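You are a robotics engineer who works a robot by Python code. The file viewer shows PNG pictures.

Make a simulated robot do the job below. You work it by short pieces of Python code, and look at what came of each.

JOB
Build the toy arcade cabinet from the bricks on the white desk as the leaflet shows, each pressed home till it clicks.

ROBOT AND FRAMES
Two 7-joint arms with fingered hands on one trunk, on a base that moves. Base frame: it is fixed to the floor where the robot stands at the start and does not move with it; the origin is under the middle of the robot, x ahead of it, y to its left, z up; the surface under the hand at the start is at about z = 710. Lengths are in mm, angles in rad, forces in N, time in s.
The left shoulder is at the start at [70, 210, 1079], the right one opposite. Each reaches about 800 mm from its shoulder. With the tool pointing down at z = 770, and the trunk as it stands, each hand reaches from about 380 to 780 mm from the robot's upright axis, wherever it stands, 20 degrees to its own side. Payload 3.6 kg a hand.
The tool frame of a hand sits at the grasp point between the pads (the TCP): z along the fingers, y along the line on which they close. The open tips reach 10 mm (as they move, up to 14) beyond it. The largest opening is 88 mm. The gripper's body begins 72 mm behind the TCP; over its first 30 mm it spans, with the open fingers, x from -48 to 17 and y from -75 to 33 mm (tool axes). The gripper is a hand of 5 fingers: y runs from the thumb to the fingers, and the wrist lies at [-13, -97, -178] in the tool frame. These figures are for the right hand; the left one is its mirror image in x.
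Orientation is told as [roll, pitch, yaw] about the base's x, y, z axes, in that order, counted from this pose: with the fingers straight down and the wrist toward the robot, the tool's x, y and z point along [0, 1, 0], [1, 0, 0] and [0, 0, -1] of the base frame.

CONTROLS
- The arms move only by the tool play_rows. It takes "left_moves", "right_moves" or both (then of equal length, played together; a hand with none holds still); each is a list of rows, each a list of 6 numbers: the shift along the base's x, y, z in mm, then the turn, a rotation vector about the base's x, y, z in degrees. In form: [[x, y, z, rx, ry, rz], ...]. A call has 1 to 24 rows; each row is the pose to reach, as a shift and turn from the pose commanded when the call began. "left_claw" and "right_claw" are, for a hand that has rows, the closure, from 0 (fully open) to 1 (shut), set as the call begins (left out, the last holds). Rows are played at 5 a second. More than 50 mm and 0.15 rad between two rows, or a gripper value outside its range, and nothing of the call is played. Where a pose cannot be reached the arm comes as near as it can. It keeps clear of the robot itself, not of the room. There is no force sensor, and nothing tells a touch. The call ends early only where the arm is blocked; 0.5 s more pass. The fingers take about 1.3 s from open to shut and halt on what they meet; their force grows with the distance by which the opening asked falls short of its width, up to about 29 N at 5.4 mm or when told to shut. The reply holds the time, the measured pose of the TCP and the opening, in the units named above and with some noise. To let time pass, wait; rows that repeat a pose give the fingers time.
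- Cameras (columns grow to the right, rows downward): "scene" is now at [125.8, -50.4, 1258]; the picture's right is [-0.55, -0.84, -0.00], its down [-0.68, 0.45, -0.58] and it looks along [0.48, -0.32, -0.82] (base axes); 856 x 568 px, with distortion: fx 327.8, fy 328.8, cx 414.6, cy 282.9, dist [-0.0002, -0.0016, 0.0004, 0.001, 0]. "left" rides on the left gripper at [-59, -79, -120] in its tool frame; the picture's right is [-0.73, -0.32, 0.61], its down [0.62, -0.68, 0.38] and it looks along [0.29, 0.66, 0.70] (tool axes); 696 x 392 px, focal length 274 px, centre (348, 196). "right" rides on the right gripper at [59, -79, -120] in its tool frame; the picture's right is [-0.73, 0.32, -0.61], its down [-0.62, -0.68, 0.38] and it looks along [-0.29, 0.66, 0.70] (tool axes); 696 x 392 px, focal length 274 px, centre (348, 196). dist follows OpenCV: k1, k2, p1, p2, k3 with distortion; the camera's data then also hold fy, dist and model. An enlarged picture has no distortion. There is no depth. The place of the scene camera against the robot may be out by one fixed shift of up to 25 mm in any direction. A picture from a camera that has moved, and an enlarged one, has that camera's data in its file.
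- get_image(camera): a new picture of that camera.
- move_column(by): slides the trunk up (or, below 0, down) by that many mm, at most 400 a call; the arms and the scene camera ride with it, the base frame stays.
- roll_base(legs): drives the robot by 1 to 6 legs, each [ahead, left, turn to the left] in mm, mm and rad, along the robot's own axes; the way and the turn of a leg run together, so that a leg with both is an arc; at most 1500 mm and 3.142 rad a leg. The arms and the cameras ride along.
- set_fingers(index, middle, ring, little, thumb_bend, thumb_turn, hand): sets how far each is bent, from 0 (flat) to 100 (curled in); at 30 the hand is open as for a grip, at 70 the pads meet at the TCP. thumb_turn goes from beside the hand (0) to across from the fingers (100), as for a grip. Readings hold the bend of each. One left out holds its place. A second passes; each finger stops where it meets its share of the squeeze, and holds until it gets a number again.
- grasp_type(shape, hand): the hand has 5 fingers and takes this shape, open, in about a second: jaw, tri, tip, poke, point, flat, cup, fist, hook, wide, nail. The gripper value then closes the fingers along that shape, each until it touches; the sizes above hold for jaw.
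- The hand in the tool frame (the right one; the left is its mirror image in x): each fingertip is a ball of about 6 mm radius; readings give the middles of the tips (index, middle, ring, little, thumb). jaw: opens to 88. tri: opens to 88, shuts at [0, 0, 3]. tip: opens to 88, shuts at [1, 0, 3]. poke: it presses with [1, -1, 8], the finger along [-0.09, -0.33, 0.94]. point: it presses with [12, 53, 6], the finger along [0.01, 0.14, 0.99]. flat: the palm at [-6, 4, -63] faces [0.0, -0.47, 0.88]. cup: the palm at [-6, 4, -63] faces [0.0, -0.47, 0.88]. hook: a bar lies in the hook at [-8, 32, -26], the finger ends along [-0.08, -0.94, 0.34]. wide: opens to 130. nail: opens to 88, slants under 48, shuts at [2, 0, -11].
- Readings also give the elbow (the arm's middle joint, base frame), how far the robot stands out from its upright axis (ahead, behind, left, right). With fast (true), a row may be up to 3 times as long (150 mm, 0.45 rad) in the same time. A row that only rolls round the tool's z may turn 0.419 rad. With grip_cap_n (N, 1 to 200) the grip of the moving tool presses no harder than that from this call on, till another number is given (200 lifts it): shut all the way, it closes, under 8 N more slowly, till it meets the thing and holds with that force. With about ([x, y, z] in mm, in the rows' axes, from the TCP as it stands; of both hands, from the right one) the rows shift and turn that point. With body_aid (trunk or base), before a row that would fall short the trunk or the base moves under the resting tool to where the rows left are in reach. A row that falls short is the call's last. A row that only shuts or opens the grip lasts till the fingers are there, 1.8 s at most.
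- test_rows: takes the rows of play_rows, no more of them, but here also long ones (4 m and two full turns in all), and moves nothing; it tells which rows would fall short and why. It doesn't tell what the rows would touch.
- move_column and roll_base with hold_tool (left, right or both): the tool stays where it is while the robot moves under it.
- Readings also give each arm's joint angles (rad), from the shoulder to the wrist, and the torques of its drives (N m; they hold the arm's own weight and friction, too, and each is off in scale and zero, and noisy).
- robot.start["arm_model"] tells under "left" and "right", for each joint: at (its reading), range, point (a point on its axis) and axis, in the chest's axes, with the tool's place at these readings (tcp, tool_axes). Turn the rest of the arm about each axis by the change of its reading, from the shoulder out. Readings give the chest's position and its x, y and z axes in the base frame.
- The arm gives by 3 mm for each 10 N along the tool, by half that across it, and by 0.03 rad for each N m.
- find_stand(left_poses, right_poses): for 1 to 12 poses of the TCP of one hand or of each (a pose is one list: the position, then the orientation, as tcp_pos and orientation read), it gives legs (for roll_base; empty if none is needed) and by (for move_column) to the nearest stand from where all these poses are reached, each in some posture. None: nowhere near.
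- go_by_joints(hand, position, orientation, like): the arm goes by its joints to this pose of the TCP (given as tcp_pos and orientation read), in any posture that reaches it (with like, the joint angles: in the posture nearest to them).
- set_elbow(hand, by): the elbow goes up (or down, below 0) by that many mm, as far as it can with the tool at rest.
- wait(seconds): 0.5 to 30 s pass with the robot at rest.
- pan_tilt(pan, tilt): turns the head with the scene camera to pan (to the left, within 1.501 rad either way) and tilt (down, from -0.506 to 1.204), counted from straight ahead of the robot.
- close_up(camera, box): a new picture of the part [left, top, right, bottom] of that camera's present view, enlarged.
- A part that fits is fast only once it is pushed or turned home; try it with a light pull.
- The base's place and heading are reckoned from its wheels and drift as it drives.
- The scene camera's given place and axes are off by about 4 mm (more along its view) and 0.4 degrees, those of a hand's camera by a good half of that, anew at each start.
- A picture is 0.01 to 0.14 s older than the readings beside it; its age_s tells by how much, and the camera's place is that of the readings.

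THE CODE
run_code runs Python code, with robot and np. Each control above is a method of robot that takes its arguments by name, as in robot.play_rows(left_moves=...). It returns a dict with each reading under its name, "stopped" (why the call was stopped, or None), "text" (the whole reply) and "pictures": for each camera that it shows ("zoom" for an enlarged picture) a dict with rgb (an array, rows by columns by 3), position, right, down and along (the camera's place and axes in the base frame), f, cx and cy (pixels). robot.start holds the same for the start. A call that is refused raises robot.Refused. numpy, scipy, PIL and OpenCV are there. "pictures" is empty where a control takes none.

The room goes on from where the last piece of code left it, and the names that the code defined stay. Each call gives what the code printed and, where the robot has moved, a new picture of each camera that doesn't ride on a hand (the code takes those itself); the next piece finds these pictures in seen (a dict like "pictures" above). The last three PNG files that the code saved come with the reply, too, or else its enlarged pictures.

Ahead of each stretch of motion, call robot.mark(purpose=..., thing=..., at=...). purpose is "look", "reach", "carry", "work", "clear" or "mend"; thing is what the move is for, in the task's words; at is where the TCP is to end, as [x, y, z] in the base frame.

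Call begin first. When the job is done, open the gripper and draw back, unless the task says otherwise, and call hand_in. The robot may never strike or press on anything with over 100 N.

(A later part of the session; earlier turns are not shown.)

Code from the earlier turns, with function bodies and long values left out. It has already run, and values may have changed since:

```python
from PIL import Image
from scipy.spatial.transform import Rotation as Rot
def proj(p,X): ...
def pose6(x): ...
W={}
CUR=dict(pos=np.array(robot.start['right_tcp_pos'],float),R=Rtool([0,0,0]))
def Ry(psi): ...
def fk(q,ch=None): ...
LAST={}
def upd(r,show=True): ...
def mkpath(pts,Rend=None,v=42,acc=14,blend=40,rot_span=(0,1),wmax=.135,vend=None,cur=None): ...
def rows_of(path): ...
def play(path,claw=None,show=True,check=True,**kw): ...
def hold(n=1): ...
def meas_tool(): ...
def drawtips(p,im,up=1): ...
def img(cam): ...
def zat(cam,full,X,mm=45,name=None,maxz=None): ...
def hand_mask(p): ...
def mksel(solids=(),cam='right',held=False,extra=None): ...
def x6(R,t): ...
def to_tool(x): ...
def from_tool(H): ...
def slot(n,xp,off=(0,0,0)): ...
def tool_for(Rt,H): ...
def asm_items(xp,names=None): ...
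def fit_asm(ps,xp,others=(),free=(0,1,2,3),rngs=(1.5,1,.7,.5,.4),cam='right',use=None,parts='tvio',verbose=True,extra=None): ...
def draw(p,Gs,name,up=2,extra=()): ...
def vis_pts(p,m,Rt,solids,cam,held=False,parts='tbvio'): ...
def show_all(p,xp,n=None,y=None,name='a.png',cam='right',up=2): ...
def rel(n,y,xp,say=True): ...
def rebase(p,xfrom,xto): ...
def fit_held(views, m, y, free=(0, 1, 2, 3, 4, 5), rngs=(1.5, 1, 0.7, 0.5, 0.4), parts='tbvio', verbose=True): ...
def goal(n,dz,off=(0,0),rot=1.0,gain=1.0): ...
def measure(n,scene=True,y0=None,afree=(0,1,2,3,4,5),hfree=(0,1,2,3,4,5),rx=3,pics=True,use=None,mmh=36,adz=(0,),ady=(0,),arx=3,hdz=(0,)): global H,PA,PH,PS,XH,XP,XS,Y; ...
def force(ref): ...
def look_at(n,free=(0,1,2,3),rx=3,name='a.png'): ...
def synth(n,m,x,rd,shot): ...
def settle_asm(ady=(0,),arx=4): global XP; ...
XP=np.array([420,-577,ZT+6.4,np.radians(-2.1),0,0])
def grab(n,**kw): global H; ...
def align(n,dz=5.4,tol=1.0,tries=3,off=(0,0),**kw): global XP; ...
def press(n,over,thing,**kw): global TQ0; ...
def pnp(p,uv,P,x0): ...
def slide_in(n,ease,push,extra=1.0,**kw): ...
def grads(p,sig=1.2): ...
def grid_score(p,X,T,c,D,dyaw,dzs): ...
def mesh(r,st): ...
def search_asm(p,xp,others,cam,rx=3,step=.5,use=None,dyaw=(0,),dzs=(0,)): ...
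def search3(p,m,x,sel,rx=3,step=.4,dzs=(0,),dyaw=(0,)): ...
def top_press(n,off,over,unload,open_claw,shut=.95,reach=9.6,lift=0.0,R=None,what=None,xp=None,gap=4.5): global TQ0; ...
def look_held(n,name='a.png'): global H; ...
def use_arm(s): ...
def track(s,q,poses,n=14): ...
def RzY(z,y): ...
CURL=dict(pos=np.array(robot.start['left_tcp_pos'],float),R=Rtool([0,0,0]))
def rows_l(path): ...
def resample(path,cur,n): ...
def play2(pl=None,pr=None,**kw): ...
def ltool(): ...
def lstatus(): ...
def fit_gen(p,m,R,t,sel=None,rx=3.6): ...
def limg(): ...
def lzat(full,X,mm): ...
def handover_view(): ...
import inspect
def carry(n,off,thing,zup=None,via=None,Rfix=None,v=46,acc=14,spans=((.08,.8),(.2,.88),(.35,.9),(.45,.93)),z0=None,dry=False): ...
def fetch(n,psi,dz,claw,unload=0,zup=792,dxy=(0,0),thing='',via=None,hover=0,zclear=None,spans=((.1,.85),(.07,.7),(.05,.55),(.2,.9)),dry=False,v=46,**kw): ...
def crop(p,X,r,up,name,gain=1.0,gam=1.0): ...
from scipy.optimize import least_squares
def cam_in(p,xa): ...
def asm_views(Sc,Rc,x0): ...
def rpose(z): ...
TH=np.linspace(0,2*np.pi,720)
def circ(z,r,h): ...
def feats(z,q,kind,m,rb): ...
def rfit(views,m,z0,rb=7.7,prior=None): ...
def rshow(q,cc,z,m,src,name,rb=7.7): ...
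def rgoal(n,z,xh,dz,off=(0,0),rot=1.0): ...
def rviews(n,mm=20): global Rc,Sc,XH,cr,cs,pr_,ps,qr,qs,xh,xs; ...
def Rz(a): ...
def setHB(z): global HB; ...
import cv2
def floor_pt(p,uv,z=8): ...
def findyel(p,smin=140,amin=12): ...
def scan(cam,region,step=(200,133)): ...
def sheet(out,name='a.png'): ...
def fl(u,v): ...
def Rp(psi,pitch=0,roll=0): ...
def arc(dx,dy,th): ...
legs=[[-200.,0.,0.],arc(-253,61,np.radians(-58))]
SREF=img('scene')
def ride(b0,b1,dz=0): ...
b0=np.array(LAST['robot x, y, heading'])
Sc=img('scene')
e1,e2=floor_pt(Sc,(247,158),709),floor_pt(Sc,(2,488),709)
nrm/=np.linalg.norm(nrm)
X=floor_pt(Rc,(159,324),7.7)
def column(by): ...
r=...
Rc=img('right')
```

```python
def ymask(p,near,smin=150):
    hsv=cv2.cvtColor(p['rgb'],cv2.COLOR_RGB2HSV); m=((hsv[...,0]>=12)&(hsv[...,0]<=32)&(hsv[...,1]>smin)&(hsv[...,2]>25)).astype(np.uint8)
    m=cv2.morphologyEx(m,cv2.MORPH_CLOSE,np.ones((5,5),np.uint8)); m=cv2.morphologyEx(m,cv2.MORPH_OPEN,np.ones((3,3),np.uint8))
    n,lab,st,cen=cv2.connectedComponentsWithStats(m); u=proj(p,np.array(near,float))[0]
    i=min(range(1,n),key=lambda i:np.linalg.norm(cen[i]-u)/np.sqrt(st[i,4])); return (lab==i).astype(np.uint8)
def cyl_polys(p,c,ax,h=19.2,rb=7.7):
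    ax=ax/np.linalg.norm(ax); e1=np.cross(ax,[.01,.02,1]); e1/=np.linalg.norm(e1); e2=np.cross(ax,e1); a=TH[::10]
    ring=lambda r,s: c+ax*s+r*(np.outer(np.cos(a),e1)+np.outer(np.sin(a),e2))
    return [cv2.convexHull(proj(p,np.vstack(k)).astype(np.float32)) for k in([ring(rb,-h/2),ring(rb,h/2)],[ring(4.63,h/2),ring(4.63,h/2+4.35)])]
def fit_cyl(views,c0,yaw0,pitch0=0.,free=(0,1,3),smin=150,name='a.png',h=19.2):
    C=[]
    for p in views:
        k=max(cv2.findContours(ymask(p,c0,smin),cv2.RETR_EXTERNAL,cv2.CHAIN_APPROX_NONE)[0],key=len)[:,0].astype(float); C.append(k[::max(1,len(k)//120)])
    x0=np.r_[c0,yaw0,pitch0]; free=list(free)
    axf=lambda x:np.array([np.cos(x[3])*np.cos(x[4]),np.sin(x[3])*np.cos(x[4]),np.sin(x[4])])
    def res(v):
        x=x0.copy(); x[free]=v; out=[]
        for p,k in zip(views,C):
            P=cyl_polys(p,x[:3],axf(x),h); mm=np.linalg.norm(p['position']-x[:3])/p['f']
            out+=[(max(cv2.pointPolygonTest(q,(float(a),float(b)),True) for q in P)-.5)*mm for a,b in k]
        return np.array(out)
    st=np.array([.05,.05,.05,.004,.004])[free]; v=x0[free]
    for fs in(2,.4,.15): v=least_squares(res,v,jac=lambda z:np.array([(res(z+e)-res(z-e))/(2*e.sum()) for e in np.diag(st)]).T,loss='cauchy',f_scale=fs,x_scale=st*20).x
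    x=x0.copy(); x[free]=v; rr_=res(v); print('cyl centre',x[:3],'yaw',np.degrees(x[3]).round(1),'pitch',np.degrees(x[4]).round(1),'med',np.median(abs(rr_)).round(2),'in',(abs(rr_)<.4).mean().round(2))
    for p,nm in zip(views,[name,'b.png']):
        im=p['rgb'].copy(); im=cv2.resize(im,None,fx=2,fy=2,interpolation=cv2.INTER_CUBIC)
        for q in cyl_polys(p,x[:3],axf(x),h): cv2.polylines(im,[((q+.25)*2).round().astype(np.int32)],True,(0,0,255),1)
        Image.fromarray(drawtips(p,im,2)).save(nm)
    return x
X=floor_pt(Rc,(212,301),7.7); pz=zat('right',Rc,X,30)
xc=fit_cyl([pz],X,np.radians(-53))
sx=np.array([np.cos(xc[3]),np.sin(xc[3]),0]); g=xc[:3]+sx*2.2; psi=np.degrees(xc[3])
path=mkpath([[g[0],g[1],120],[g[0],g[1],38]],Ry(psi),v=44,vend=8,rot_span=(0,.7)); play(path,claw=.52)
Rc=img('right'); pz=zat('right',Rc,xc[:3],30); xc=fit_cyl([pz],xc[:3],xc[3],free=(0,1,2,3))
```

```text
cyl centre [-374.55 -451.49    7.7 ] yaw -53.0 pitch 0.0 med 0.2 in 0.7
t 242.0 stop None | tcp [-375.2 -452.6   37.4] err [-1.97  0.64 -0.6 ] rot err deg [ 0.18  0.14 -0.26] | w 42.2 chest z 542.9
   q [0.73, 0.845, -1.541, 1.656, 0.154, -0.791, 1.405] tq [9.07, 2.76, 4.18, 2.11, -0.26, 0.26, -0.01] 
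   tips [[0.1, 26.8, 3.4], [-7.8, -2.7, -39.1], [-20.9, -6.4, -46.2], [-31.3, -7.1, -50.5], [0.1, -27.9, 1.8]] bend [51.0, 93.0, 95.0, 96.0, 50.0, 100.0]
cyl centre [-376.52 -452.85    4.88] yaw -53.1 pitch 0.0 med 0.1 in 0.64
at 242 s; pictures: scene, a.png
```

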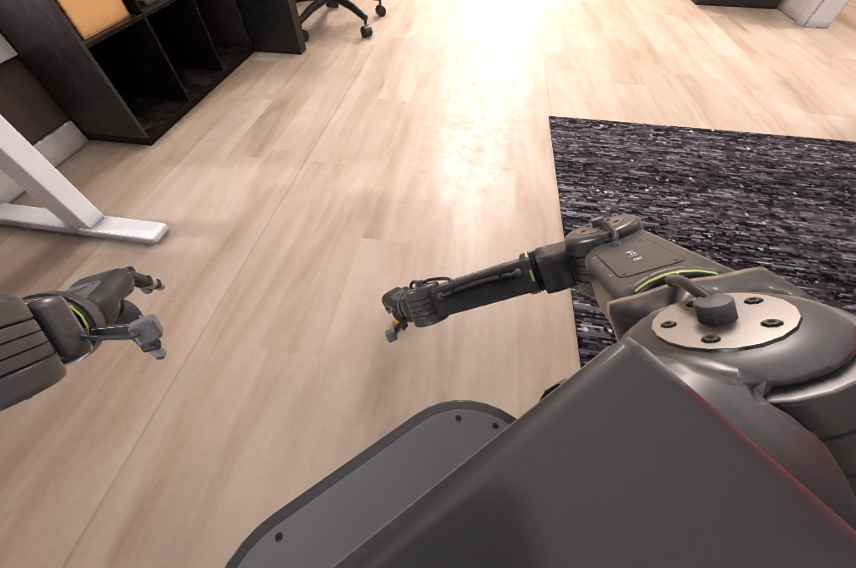

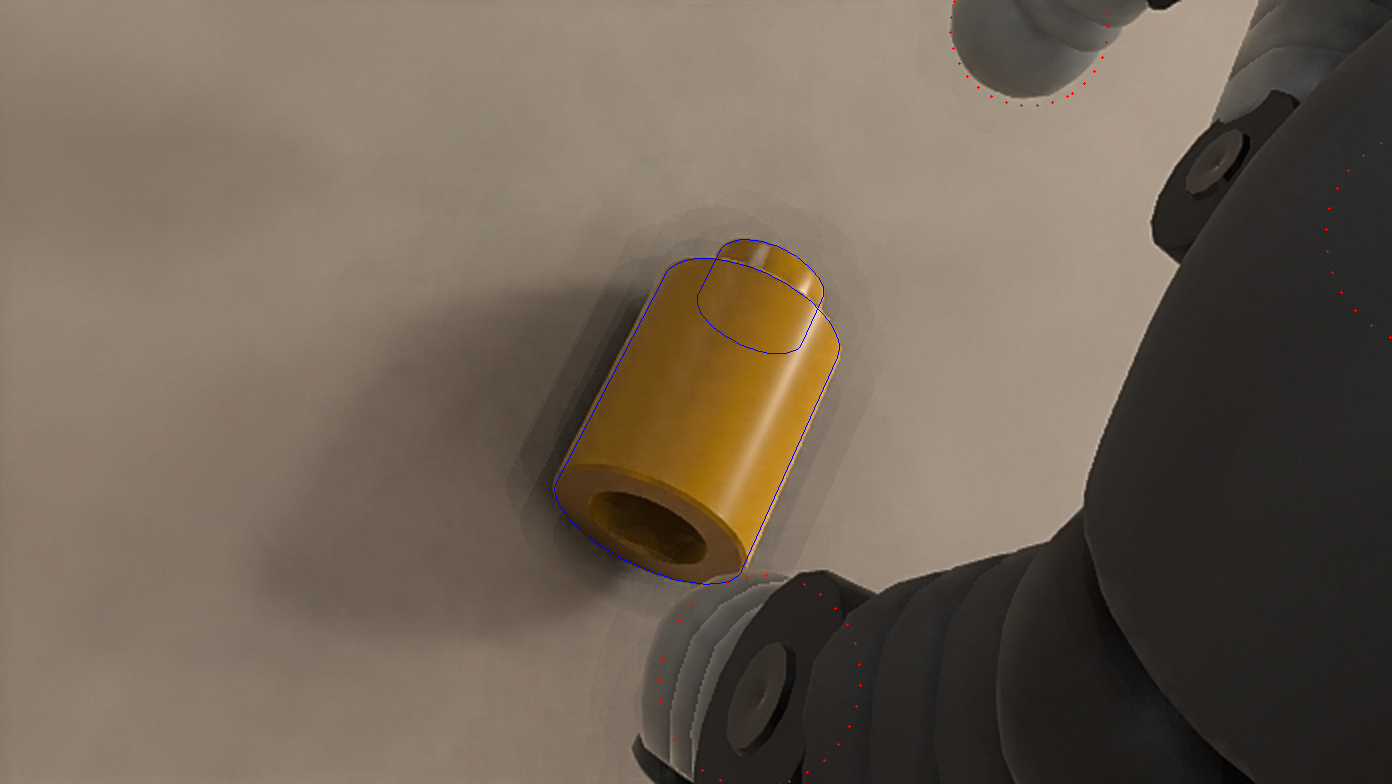

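```python
xc=fit_cyl([pz],np.r_[xc[:2],7.7],xc[3],free=(0,1,3),smin=115)
sx=np.array([np.cos(xc[3]),np.sin(xc[3]),0]); g=xc[:3]+sx*2.2; pm,Rm=meas_tool()
d=g-(pm+Rm@[0.3,-.4,3.0])+[0,0,.5]; print(d); p0=CUR['pos'].copy(); TQ0=LAST['right_joint torques']
play([(p0+d*[a,a,b],CUR['R']) for a,b in((.5,.35),(.9,.7),(1,.92),(1,1))]); print(force(TQ0))
Rc=img('right'); pz=zat('right',Rc,xc[:3],30); xc2=fit_cyl([pz],xc[:3],xc[3],free=(0,1,3),smin=115)
pm,Rm=meas_tool(); print('in tool',Rm.T@(xc2[:3]+sx*2.2-pm))
Sc=img('scene'); zat('scene',Sc,xc[:3],40,'b.png')
```

```text
cyl centre [-376.45 -451.09    7.7 ] yaw -53.1 pitch 0.0 med 0.18 in 0.9
[  0.07  -0.76 -26.2 ]
t 243.1 stop None | tcp [-375.7 -453.3    9.5] err [-2.55  0.7  -2.3 ] rot err deg [ 0.27  0.21 -0.09] | w 42.0 chest z 542.9
   q [0.684, 0.796, -1.531, 1.552, 0.105, -0.731, 1.428] tq [8.0, 2.64, 3.99, 1.62, -0.33, 0.18, 0.07] 
   tips [[0.1, 26.8, 3.4], [-7.8, -2.7, -39.1], [-20.9, -6.4, -46.2], [-31.3, -7.1, -50.5], [0.1, -27.9, 1.8]] bend [51.0, 93.0, 95.0, 96.0, 50.0, 100.0]
[ 0.63 -0.63 -3.11]
cyl centre [-375.16 -450.33    7.7 ] yaw -53.0 pitch 0.0 med 0.13 in 0.83
in tool [2.21 0.16 1.8 ]
at 243 s; pictures: scene, a.png, b.png
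```

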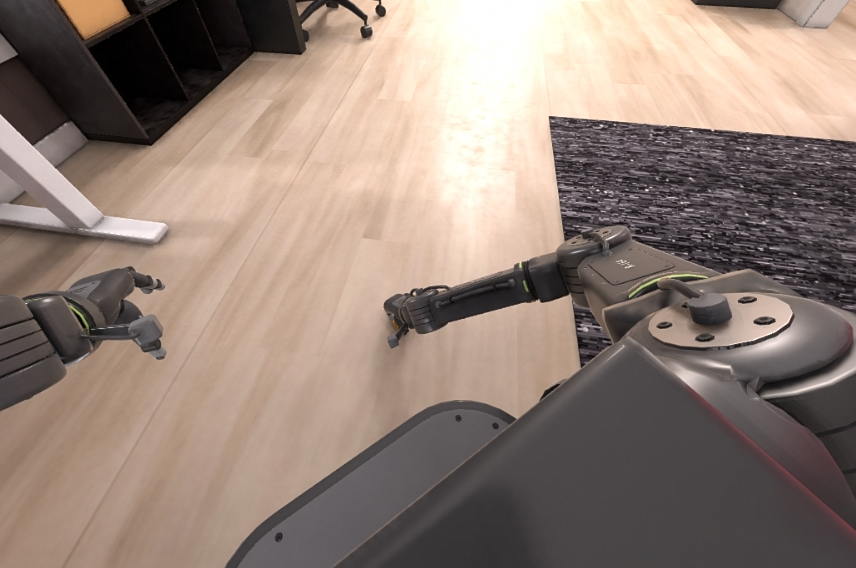

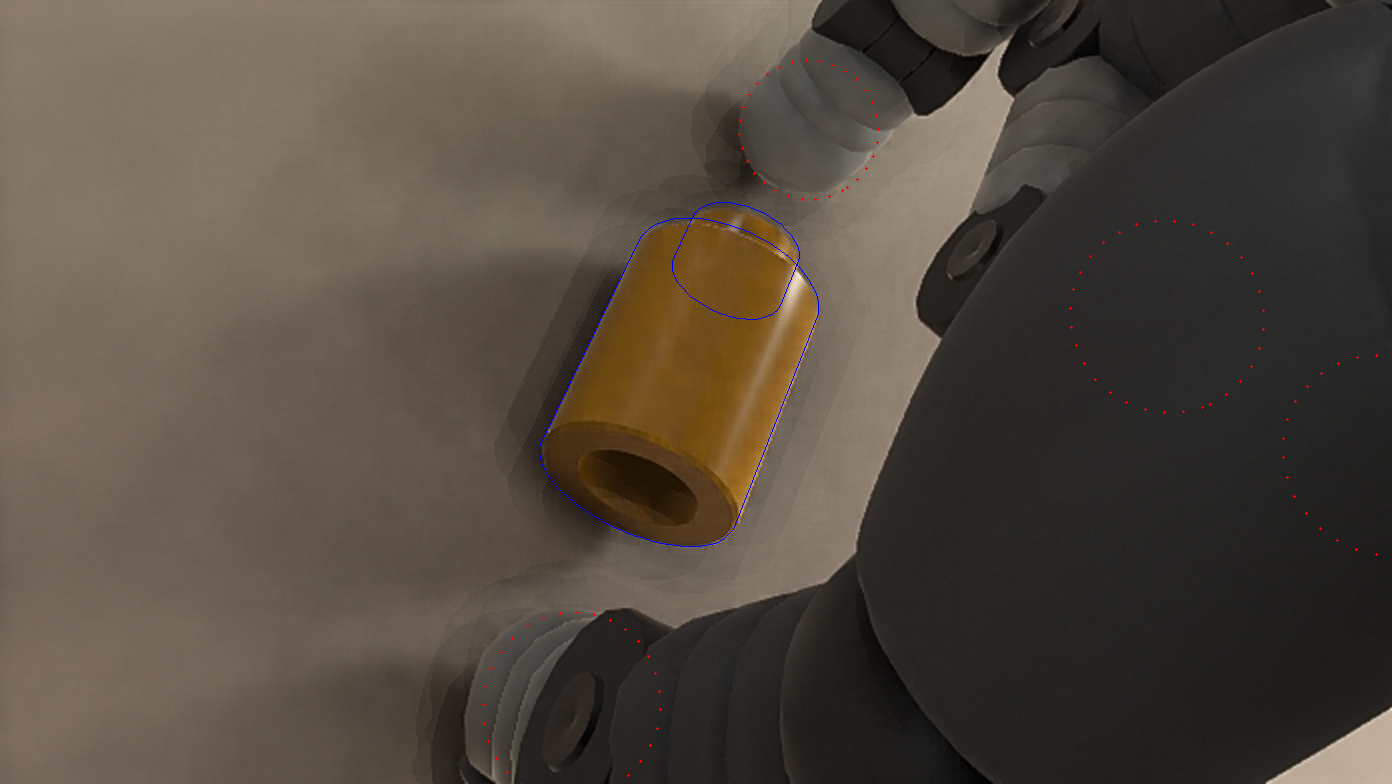

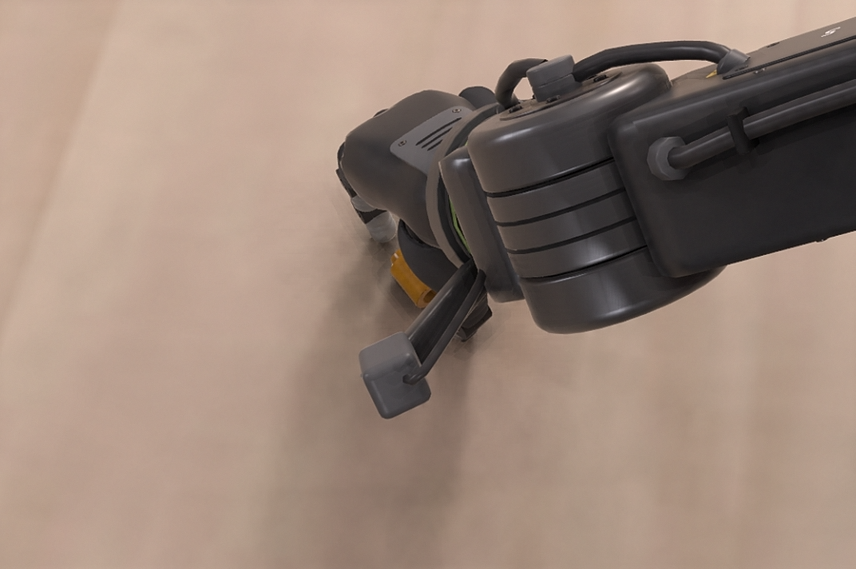

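```python
xf=fit_cyl([pz],xc2[:3],xc2[3],free=(0,1,2,3),smin=115); print('in tool',Rm.T@(xf[:3]+sx*2.2-pm))
p1=CUR['pos']+CUR['R']@[1.2,0.5,-.5]
play([(p1,CUR['R'])],show=False)
play(hold(1),claw=1.0,grip_cap_n=10)
r=robot.wait(seconds=.5); upd(r)
Rc=img('right'); pz=zat('right',Rc,xc[:3],30); xg=fit_cyl([pz],xf[:3],xf[3],free=(0,1,2,3,4),smin=115)
pm,Rm=meas_tool(); print('in tool',Rm.T@(xg[:3]+sx*2.2-pm))
```

```text
cyl centre [-375.32 -451.65    5.93] yaw -52.8 pitch 0.0 med 0.1 in 0.88
in tool [1.3  1.13 3.56]
t 245.6 stop None | tcp [-374.9 -454.6    9.8] err [-3.01 -0.92 -2.5 ] rot err deg [ 0.32  0.24 -0.26] | w 16.6 chest z 542.9
   q [0.686, 0.796, -1.531, 1.553, 0.108, -0.735, 1.426] tq [8.73, 3.0, 3.98, 2.25, -0.29, 0.22, 0.01] 
   tips [[-0.5, 13.3, 3.3], [-6.4, -2.8, -45.8], [-20.3, -6.6, -51.0], [-30.0, -7.0, -55.8], [-0.2, -15.8, 1.8]] bend [63.0, 98.0, 99.0, 100.0, 62.0, 100.0]
t 246.1 stop None | tcp [-374.9 -454.6    9.8] err [-3.01 -0.92 -2.5 ] rot err deg [ 0.32  0.24 -0.26] | w 16.5 chest z 542.9
   q [0.686, 0.796, -1.531, 1.553, 0.108, -0.735, 1.426] tq [8.7, 3.03, 3.87, 2.28, -0.32, 0.15, 0.05] 
   tips [[-0.5, 13.3, 3.3], [-6.7, -3.2, -48.3], [-20.5, -6.5, -54.2], [-29.7, -6.1, -57.6], [-0.2, -15.8, 1.8]] bend [63.0, 100.0, 100.0, 100.0, 62.0, 100.0]
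cyl centre [-374.73 -452.8     7.09] yaw -66.4 pitch -30.4 med 0.62 in 0.4
in tool [1.22 0.88 2.7 ]
at 246 s; pictures: scene, a.png
```

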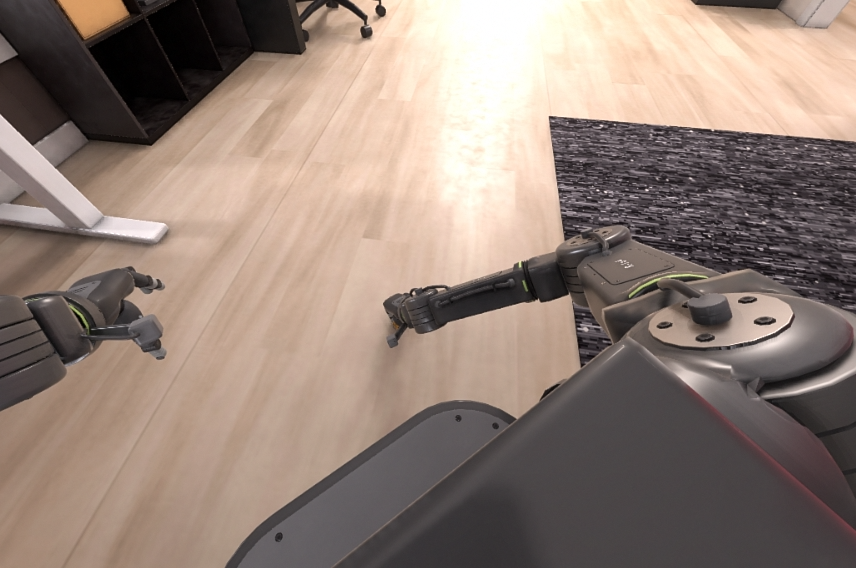

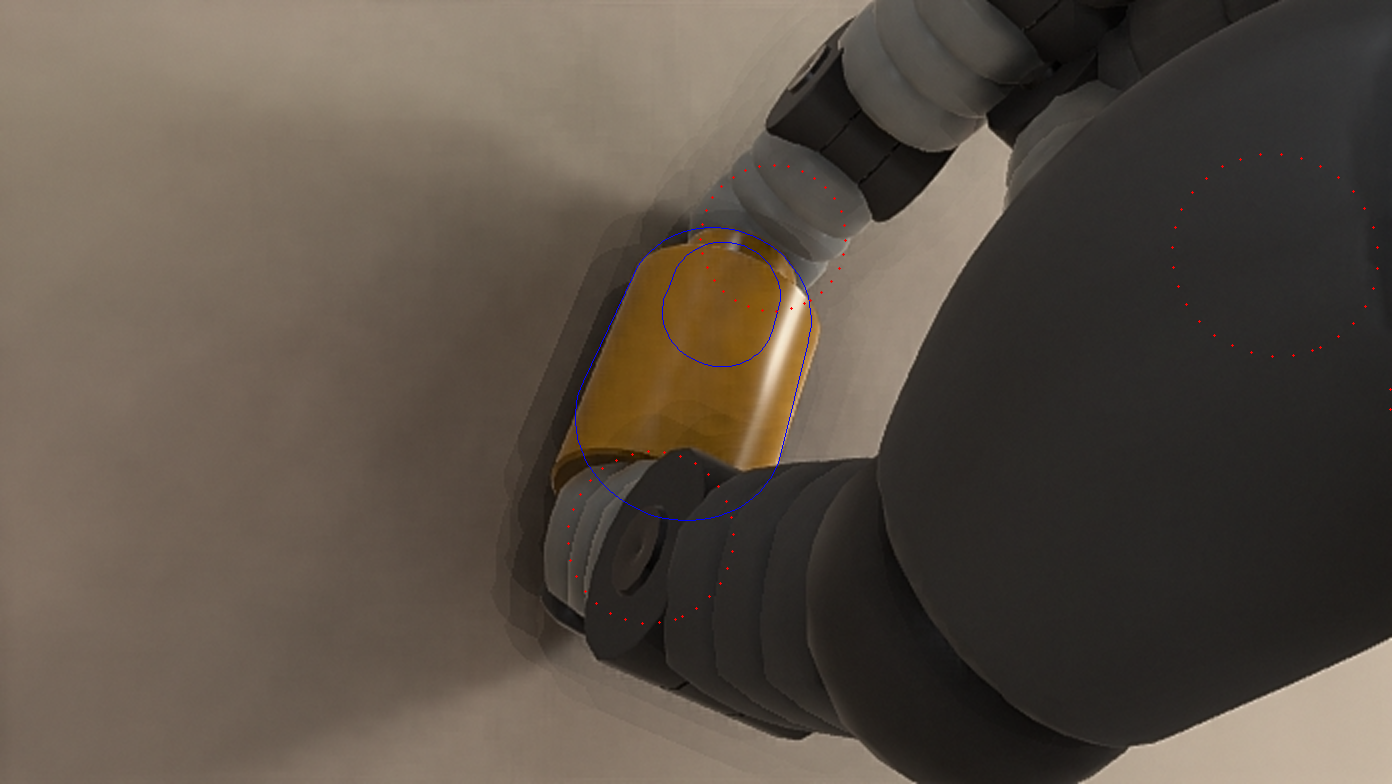

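```python
def gripview(): return robot.close_up(camera='right',box=[280,190,396,255+20])['pictures']['zoom']['rgb']
def side(ims,name='a.png'): Image.fromarray(np.hstack(ims)).save(name)
g0=gripview()
robot.mark(purpose='mend',thing='bring the yellow round brick back to the desk',at=[470.,-150.,728.])
p0=CUR['pos'].copy()
path=mkpath([[p0[0],p0[1],272]],CUR['R'],v=40,acc=9); play(path)
g1=gripview(); side([g0,g1])
```

```text
t 248.7 stop None | tcp [-376.8 -453.1  272.2] err [-4.91  0.58  0.2 ] rot err deg [ 0.23  0.17 -0.26] | w 17.1 chest z 543.8
   q [1.134, 1.124, -1.408, 2.222, 0.691, -1.204, 1.176] tq [9.07, 2.39, 5.44, 1.58, -0.32, 0.25, 0.0] 
   tips [[-0.5, 13.3, 3.3], [-6.6, -2.6, -50.5], [-21.9, -4.9, -54.7], [-31.9, -4.4, -59.5], [-0.3, -14.5, 2.1]] bend [63.0, 100.0, 100.0, 100.0, 61.0, 100.0]
at 249 s; pictures: scene, a.png
```

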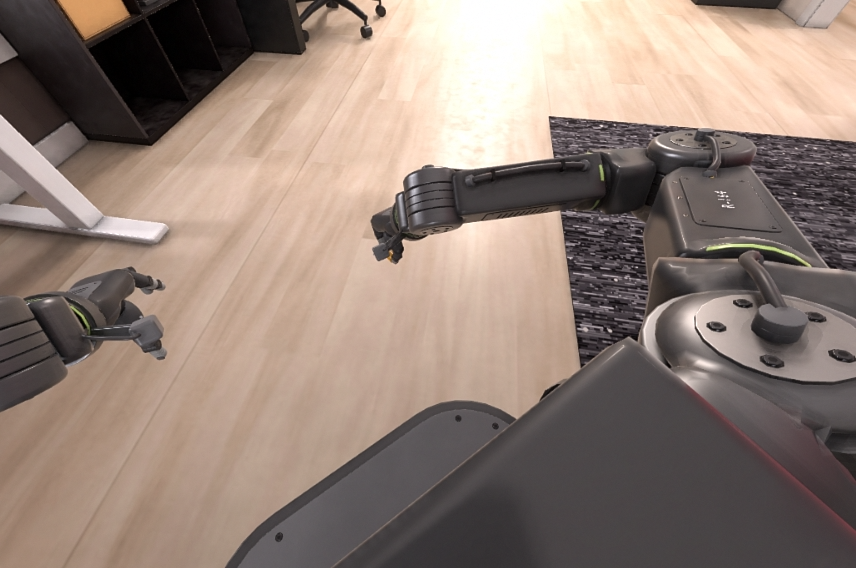

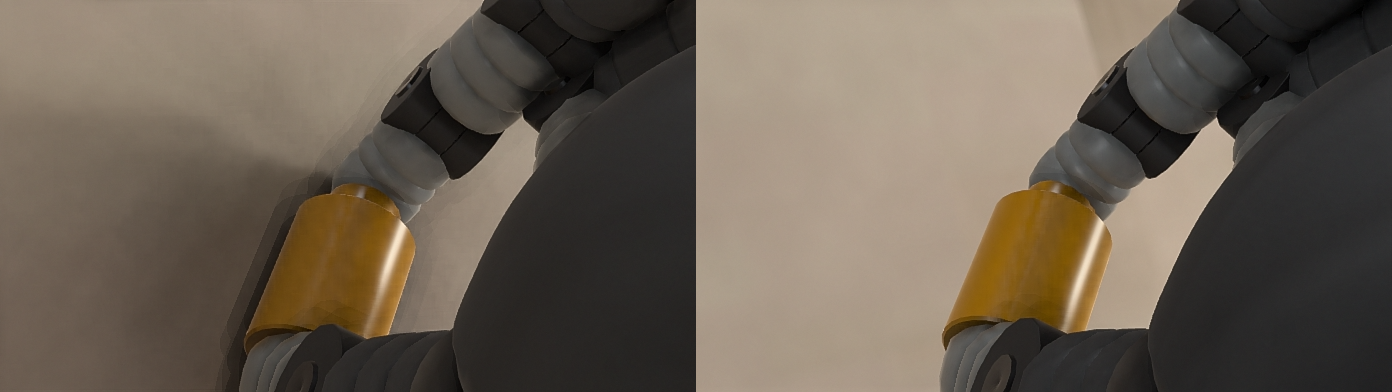

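```python
r=column(400); r=column(1084-LAST['chest position'][2]); lstatus()
g2=gripview(); side([g1,g2])
b=np.array(LAST['robot x, y, heading']); print(b)
tgt=np.array([-197,-1.2,-0.004]); dw=Rz(-b[2])[:2,:2]@(tgt[:2]-b[:2]); legs=[arc(dw[0],dw[1],tgt[2]-b[2]),[195.,0.,0.]]; print(legs)
```

```text
column 398.1 None
t 253.9 stop None | tcp [-374.3 -453.4  671.5] err [-2.41  0.28  1.4 ] rot err deg [ 0.32  0.24 -0.26] | w 17.2 chest z 941.9
   q [1.133, 1.122, -1.407, 2.222, 0.693, -1.206, 1.176] tq [9.25, 2.19, 5.28, 1.78, -0.31, 0.28, 0.01] 
   tips [[-0.5, 13.3, 3.3], [-6.6, -2.6, -50.5], [-20.9, -3.4, -55.1], [-31.9, -4.4, -59.5], [-0.3, -14.5, 2.1]] bend [63.0, 100.0, 100.0, 100.0, 61.0, 100.0]
column 143.39999999999998 None
t 256.0 stop None | tcp [-375.  -453.5  813.1] err [-3.11  0.18 -0.4 ] rot err deg [ 0.25  0.33 -0.2 ] | w 17.2 chest z 1085.3
   q [1.126, 1.122, -1.401, 2.222, 0.688, -1.206, 1.176] tq [9.06, 2.24, 5.47, 1.64, -0.29, 0.21, 0.03] 
   tips [[-0.5, 13.3, 3.3], [-6.6, -2.6, -50.5], [-20.9, -3.4, -55.1], [-31.9, -4.4, -59.5], [-0.3, -14.5, 2.1]] bend [63.0, 100.0, 100.0, 100.0, 61.0, 100.0]
LEFT tcp [ -92.9 -272.1  900.4] err [ 0.48  0.43 -3.5 ] [0.09 0.16 0.07] w 81.1 q [1.878, 0.874, -2.009, 2.33, 0.714, -1.141, 1.559] 
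   tips [[-7.7, 45.7, 2.7], [7.4, 46.6, 4.1], [20.3, -5.5, -46.5], [31.2, -6.8, -51.3], [0.0, -47.2, 1.7]] [32.0, 33.0, 95.0, 96.0, 34.0, 98.0]
[-461.8    53.9    -0.98]
[[270.0456316671329, 79.36488596501196, 0.974], [195.0, 0.0, 0.0]]
at 256 s; pictures: scene, a.png
```

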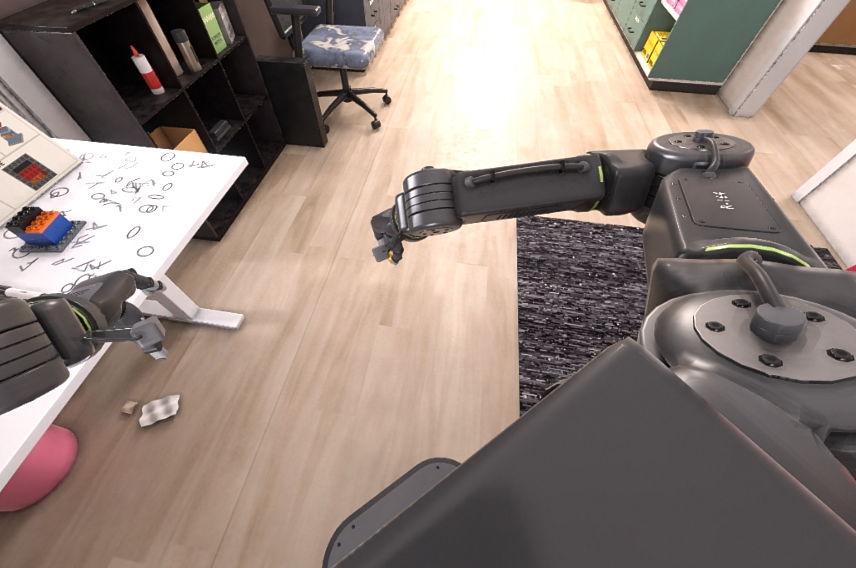

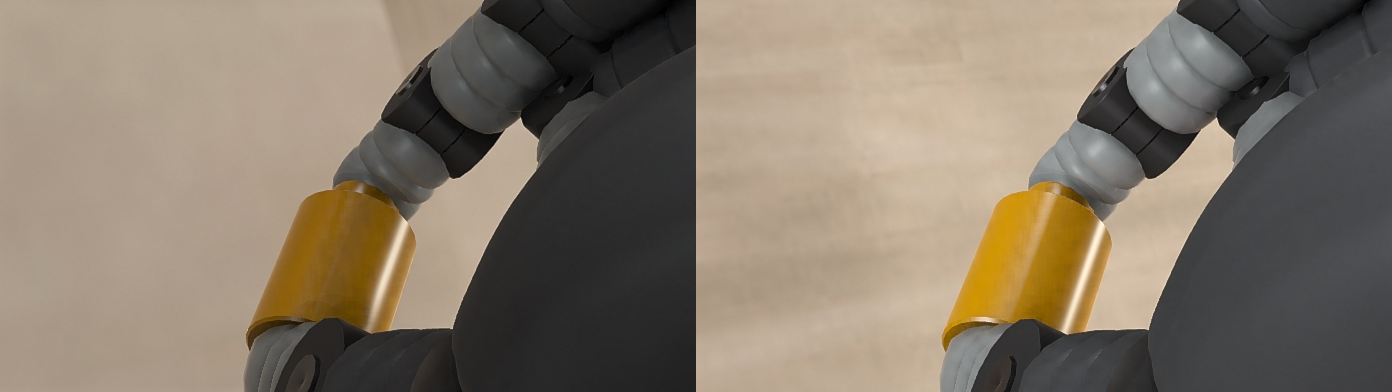

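```python
b0=np.array(LAST['robot x, y, heading'])
r=robot.roll_base(legs=legs); print(r['stopped']); ride(b0,np.array(r['robot x, y, heading'])); upd(r); lstatus()
print(LAST['robot x, y, heading'],LAST['left_elbow'],LAST['stands out'])
g3=gripview(); side([g2,g3])
```

```text
None
t 260.6 stop None | tcp [ 459.3 -230.1  813.4] err [ 0.97 -2.78 -0.1 ] rot err deg [-0.01  0.23 -0.38] | w 17.6 chest z 1085.7
   q [1.127, 1.124, -1.401, 2.222, 0.691, -1.206, 1.175] tq [8.86, 2.65, 5.34, 1.6, -0.43, 0.24, 0.07] 
   tips [[1.0, 13.3, 2.8], [-6.6, -2.6, -50.5], [-20.9, -3.4, -55.1], [-31.9, -4.4, -59.5], [-0.3, -14.5, 2.1]] bend [63.0, 100.0, 100.0, 100.0, 61.0, 100.0]
LEFT tcp [474.3 103.7 901.6] err [ 2.3  -0.94 -2.3 ] [-0.12  0.29 -0.06] w 81.1 q [1.881, 0.873, -2.007, 2.33, 0.719, -1.143, 1.559] 
   tips [[-7.7, 45.7, 2.7], [7.4, 46.6, 4.1], [20.3, -5.5, -46.5], [31.2, -6.8, -51.3], [0.0, -47.2, 1.7]] [32.0, 33.0, 95.0, 96.0, 34.0, 98.0]
[-7.5, -6.6, -0.025] [280.9, 416.4, 1140.4] [539.0, 267.0, 499.0, 541.0]
at 261 s; pictures: scene, a.png
```

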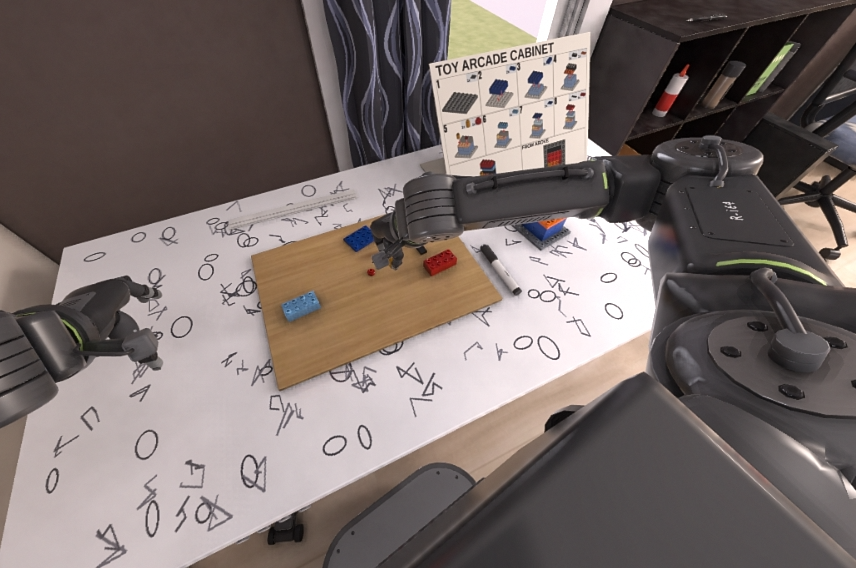

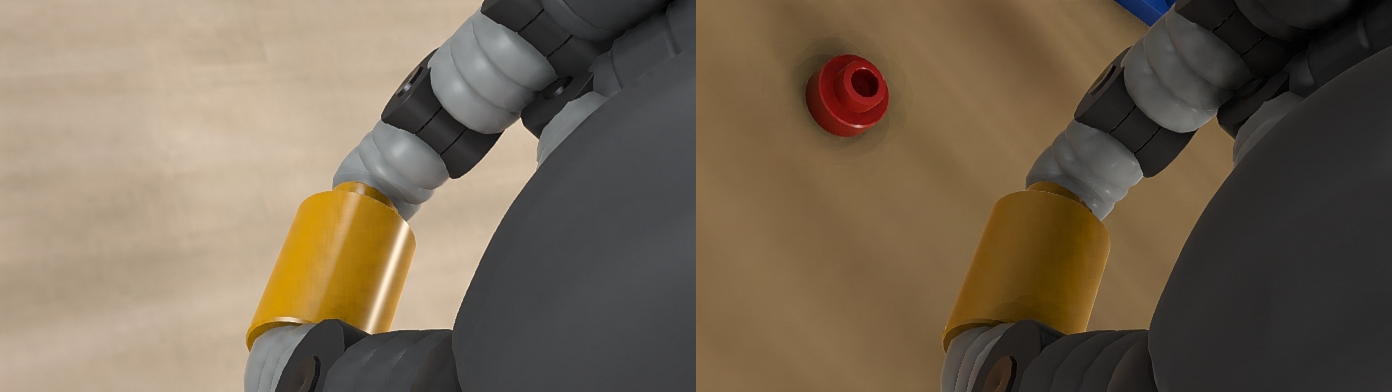

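```python
Sc=img('scene'); A=[];B=[]
for n in('lb','red'):
    m,x=W[n]; p=zat('scene',Sc,x[:3],48); sel=lambda P,K,X,p_:np.ones(len(P),bool)
    y=search3(p,m,x,sel,7,dyaw=(-1.5,0,1.5)); y=fit_held([(p,sel)],m,y,(0,1,3),rngs=(1,.7,.5,.4)); print(n,y[:3]-x[:3],np.degrees(y[3]-x[3]))
    Image.fromarray(draw(p,[((255,255,0),vis_pts(p,m,pose6(y),(),'scene',False))],None,1)).save('a.png' if n=='lb' else 'b.png'); A.append(x[:2]);B.append(y[:2])
# desk features, reference picture against the present one
g_=lambda p:cv2.cvtColor(p['rgb'],cv2.COLOR_RGB2GRAY)
sift=cv2.SIFT_create(); k1,d1=sift.detectAndCompute(g_(SREF),None); k2,d2=sift.detectAndCompute(g_(Sc),None)
mt=[a for a,b in cv2.BFMatcher().knnMatch(d1,d2,k=2) if a.distance<.7*b.distance]
P1=[];P2=[]
for a in mt:
    u=floor_pt(SREF,k1[a.queryIdx].pt,709); v=floor_pt(Sc,k2[a.trainIdx].pt,709)
    if u is not None and v is not None and 150<u[0]<900 and -850<u[1]<300 and np.linalg.norm(u-v)<12: P1.append(u[:2]);P2.append(v[:2])
P1=np.array(P1,np.float32);P2=np.array(P2,np.float32); Mx,inl=cv2.estimateAffinePartial2D(P1,P2,ransacReprojThreshold=1.5); print(len(P1),inl.sum(),Mx,np.degrees(np.arctan2(Mx[1,0],Mx[0,0])))
for q in([528,-54],[463,-338],[420,-595]): print(q,Mx@np.r_[q,1]-q)
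```

```text
held [523.83 -61.79 736.36] [-95.64   0.     0.  ] [(239, 0.5, 0.72)]
lb [-3.76 -7.29  0.  ] -0.8535847622661077
held [ 456.38 -345.55  736.36] [-91.42   0.     0.  ] [(246, 0.81, 0.61)]
red [-7.07 -7.58  0.  ] 1.8236773255704306
233 214 [[ 1.    0.02 -2.9 ]
 [-0.02  1.   -1.3 ]] -0.8657627627285159
[528, -54] [-3.96 -9.25]
[463, -338] [-8.22 -8.14]
[420, -595] [-12.08  -7.38]
at 261 s; pictures: a.png, b.png
```

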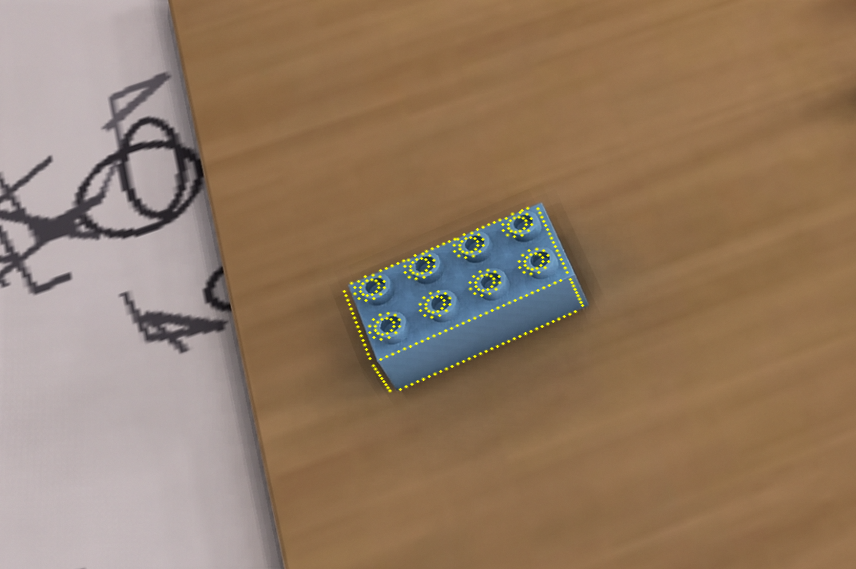

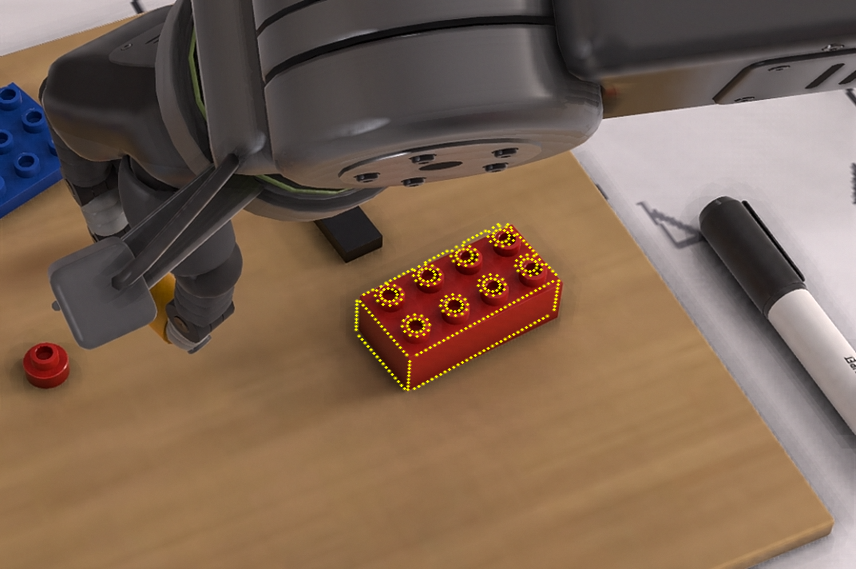

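```python
ang=np.arctan2(Mx[1,0],Mx[0,0]); c0=np.array([480,-300.]); c1=Mx@np.r_[c0,1]
def remap(xy): return c1+Rz(ang)[:2,:2]@(np.array(xy,float)-c0)
for n in W: W[n][1][:2]=remap(W[n][1][:2]); W[n][1][3]+=0 if W[n][0]['rnd'] else ang
XP[:2]=remap([420.7,-595.2]); XP[3]=np.radians(-1.25)+ang; XP[2]=715.43; XP[4:]=0; XH=XP.copy()
BOARD=np.array([remap(k) for k in[(712,-13),(400,40),(327,-387),(640,-446)]]); print(BOARD,XP)
for n in('lb','red'):
    m,x=W[n]; p=zat('scene',Sc,x[:3],48)
    y=search3(p,m,x,sel,3,dyaw=(-1,0,1)); y=fit_held([(p,sel)],m,y,(0,1,3),rngs=(1,.7,.5,.4)); print(n,y[:3]-x[:3],np.degrees(y[3]-x[3]))
Rc=img('right'); yr=look_at('rr',free=(0,1),name='b.png')
for n in W: print(n,W[n][1][:3],np.degrees(W[n][1][3]))
q0=np.array(LAST['right_joint angles'])
def Rt(psi,tilt): return Ry(psi)@Rot.from_rotvec([0,-np.radians(tilt),0]).as_matrix()   # tilt>0: hand leans to its +x (index, camera) side
print((-Rt(0,50)[:,2]).round(2))
for P_ in[(470,-160),(450,-130),(430,-190),(500,-140)]:
  for psi in(20,0,-20):
    a=(P_[0],P_[1],728); up=(P_[0],P_[1],760)
    print(P_,psi,track('right',q0,[(a,Ry(psi+90)),(up,Ry(psi+90)),(a,Rt(psi,48)),(a,Rt(psi,-40)),(a,Ry(psi))])[1:3],track('right',q0,[(a,Ry(psi-90)),(up,Ry(psi-90)),(a,Rt(psi,-28)),(a,Rt(psi,55)),(a,Ry(psi))])[1:3])
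```

```text
[[ 708.66  -24.95]
 [ 397.49   32.75]
 [ 318.05 -393.09]
 [ 630.12 -456.82]] [ 408.59 -602.69  715.43   -0.04    0.      0.  ]
held [523.38 -63.57 736.36] [-95.52   0.     0.  ] [(323, 0.29, 0.93)]
lb [-0.26  0.09  0.  ] 0.1298546548669597
held [ 455.23 -346.06  736.36] [-94.1   0.    0. ] [(350, 0.24, 0.94)]
red [0.   0.08 0.  ] 0.010569232160044514
held [ 521.23 -216.15  722.89] [0. 0. 0.] [(97, 0.52, 0.72)]
in tool [12.58 62.59 90.26] rot  vs map [ 0.12 -0.02  0.  ]
b1 [654.26 -98.   736.36] 8.806199071508276
b2 [425.65 -57.52 736.36] -1.8295564897048113
b3 [ 394.31 -317.62  735.97] -110.45374692117144
b4 [ 530.04 -393.71  735.97] -34.29065262486468
black [ 524.68 -263.92  736.75] -0.4428380234951395
bp [ 616.74 -246.41  723.56] -82.50774512712863
lb [523.64 -63.66 736.36] -95.65073766507416
orange [523.03 -57.87 746.95] -6.261010853631435
plate [ 409.36 -583.47  715.43] -4.606931773698863
red [ 455.23 -346.13  736.36] -94.11086388286068
tile [ 531.99 -340.17  723.56] -4.974296150015355
yel [ 607.59 -440.71  736.4 ] 0.0
rr [ 521.11 -216.14  722.89] 0.0
plate2 [ 408.98 -584.73  715.43] -3.0578888715240566
ou [ 395.03 -493.45  717.7 ] -87.41205937798503
[-0.    0.77  0.64]
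(470, -160) 20 (np.float64(21.8), (np.float64(0.0), np.int64(6))) (np.float64(60.8), (np.float64(0.0), np.int64(6)))
(470, -160) 0 (np.float64(20.6), (np.float64(0.0), np.int64(6))) (np.float64(53.8), (np.float64(0.0), np.int64(3)))
(470, -160) -20 (np.float64(31.3), (np.float64(0.0), np.int64(3))) (np.float64(67.4), (np.float64(0.0), np.int64(7)))
(450, -130) 20 (np.float64(31.5), (np.float64(0.0), np.int64(6))) (np.float64(67.4), (np.float64(0.0), np.int64(3)))
(450, -130) 0 (np.float64(23.2), (np.float64(0.0), np.int64(6))) (np.float64(56.0), (np.float64(0.0), np.int64(3)))
(450, -130) -20 (np.float64(34.9), (np.float64(0.0), np.int64(3))) (np.float64(72.7), (np.float64(0.0), np.int64(7)))
(430, -190) 20 (np.float64(69.3), (np.float64(0.0), np.int64(6))) (np.float64(109.3), (np.float64(0.0), np.int64(3)))
(430, -190) 0 (np.float64(52.0), (np.float64(0.0), np.int64(6))) (np.float64(80.4), (np.float64(0.0), np.int64(7)))
(430, -190) -20 (np.float64(42.3), (np.float64(0.0), np.int64(6))) (np.float64(73.2), (np.float64(0.0), np.int64(7)))
(500, -140) 20 (np.float64(3.3), (np.float64(0.0), np.int64(6))) (np.float64(28.2), (np.float64(0.0), np.int64(3)))
(500, -140) 0 (np.float64(0.7), (np.float64(0.0), np.int64(3))) (np.float64(36.0), (np.float64(0.0), np.int64(3)))
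(500, -140) -20 (np.float64(26.9), (np.float64(0.0), np.int64(6))) (np.float64(64.9), (np.float64(0.0), np.int64(3)))
at 261 s; pictures: b.png
```

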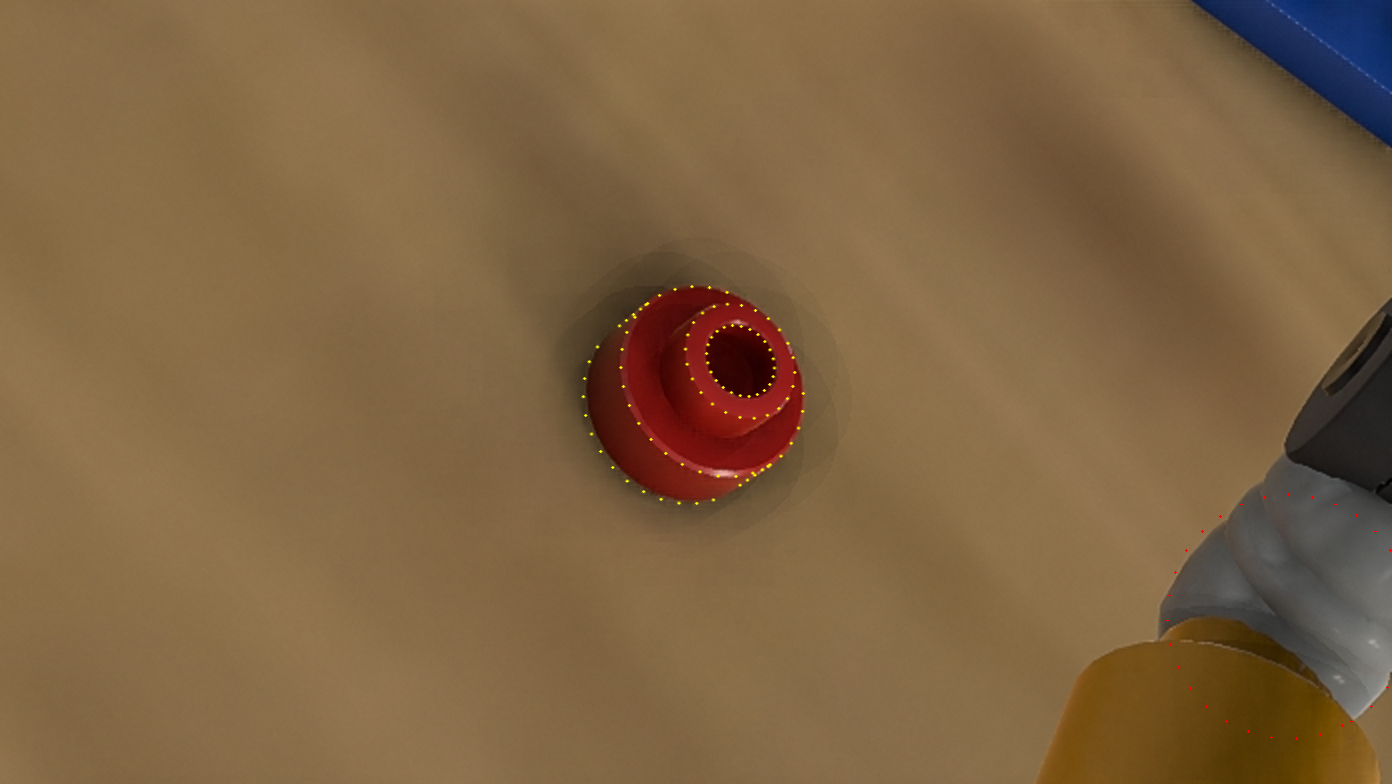

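```python
import time; t0=time.time(); out=[]
for P_ in[(480,-150),(520,-140),(570,-140),(620,-130),(600,-330),(520,-280)]:
  a=np.array([P_[0],P_[1],728.]); up=a+[0,0,30]
  for pl_ in(110,90,70,50,30):
    q1,e1,w1,_,_=track('right',q0,[(up,Ry(pl_)),(a,Ry(pl_))],n=6)
    if e1>1: continue
    q2,e2,w2,_,_=track('right',q1,[(up,Ry(pl_)),(up,Rt(pl_-90,48)),(a,Rt(pl_-90,48))],n=6)
    if e2>1: continue
    for dps in(0,-30,30):
        q3,e3,w3,_,_=track('right',q2,[(up,Rt(pl_-90+dps,-42)),(a,Rt(pl_-90+dps,-42))],n=8)
        if e3<1: print(P_,'lay',pl_,w1[0],'pick',w2[0],w2[1],'stand',pl_-90+dps,w3[0],w3[1])
  if time.time()-t0>100: break
print(time.time()-t0)
```

```text
(570, -140) lay 90 0.3 pick 0.0 6 stand 0 0.35 3
(570, -140) lay 90 0.3 pick 0.0 6 stand -30 0.24 6
(570, -140) lay 90 0.3 pick 0.0 6 stand 30 0.39 3
(600, -330) lay 70 0.22 pick 0.02 6 stand -20 0.21 3
(600, -330) lay 70 0.22 pick 0.02 6 stand -50 0.29 6
(600, -330) lay 70 0.22 pick 0.02 6 stand 10 0.42 5
(520, -280) lay 110 0.04 pick 0.04 6 stand 20 0.32 5
(520, -280) lay 110 0.04 pick 0.04 6 stand -10 0.49 3
(520, -280) lay 110 0.04 pick 0.04 6 stand 50 0.01 6
11.874369859695435
at 261 s; pictures: none, as the robot has not moved
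```

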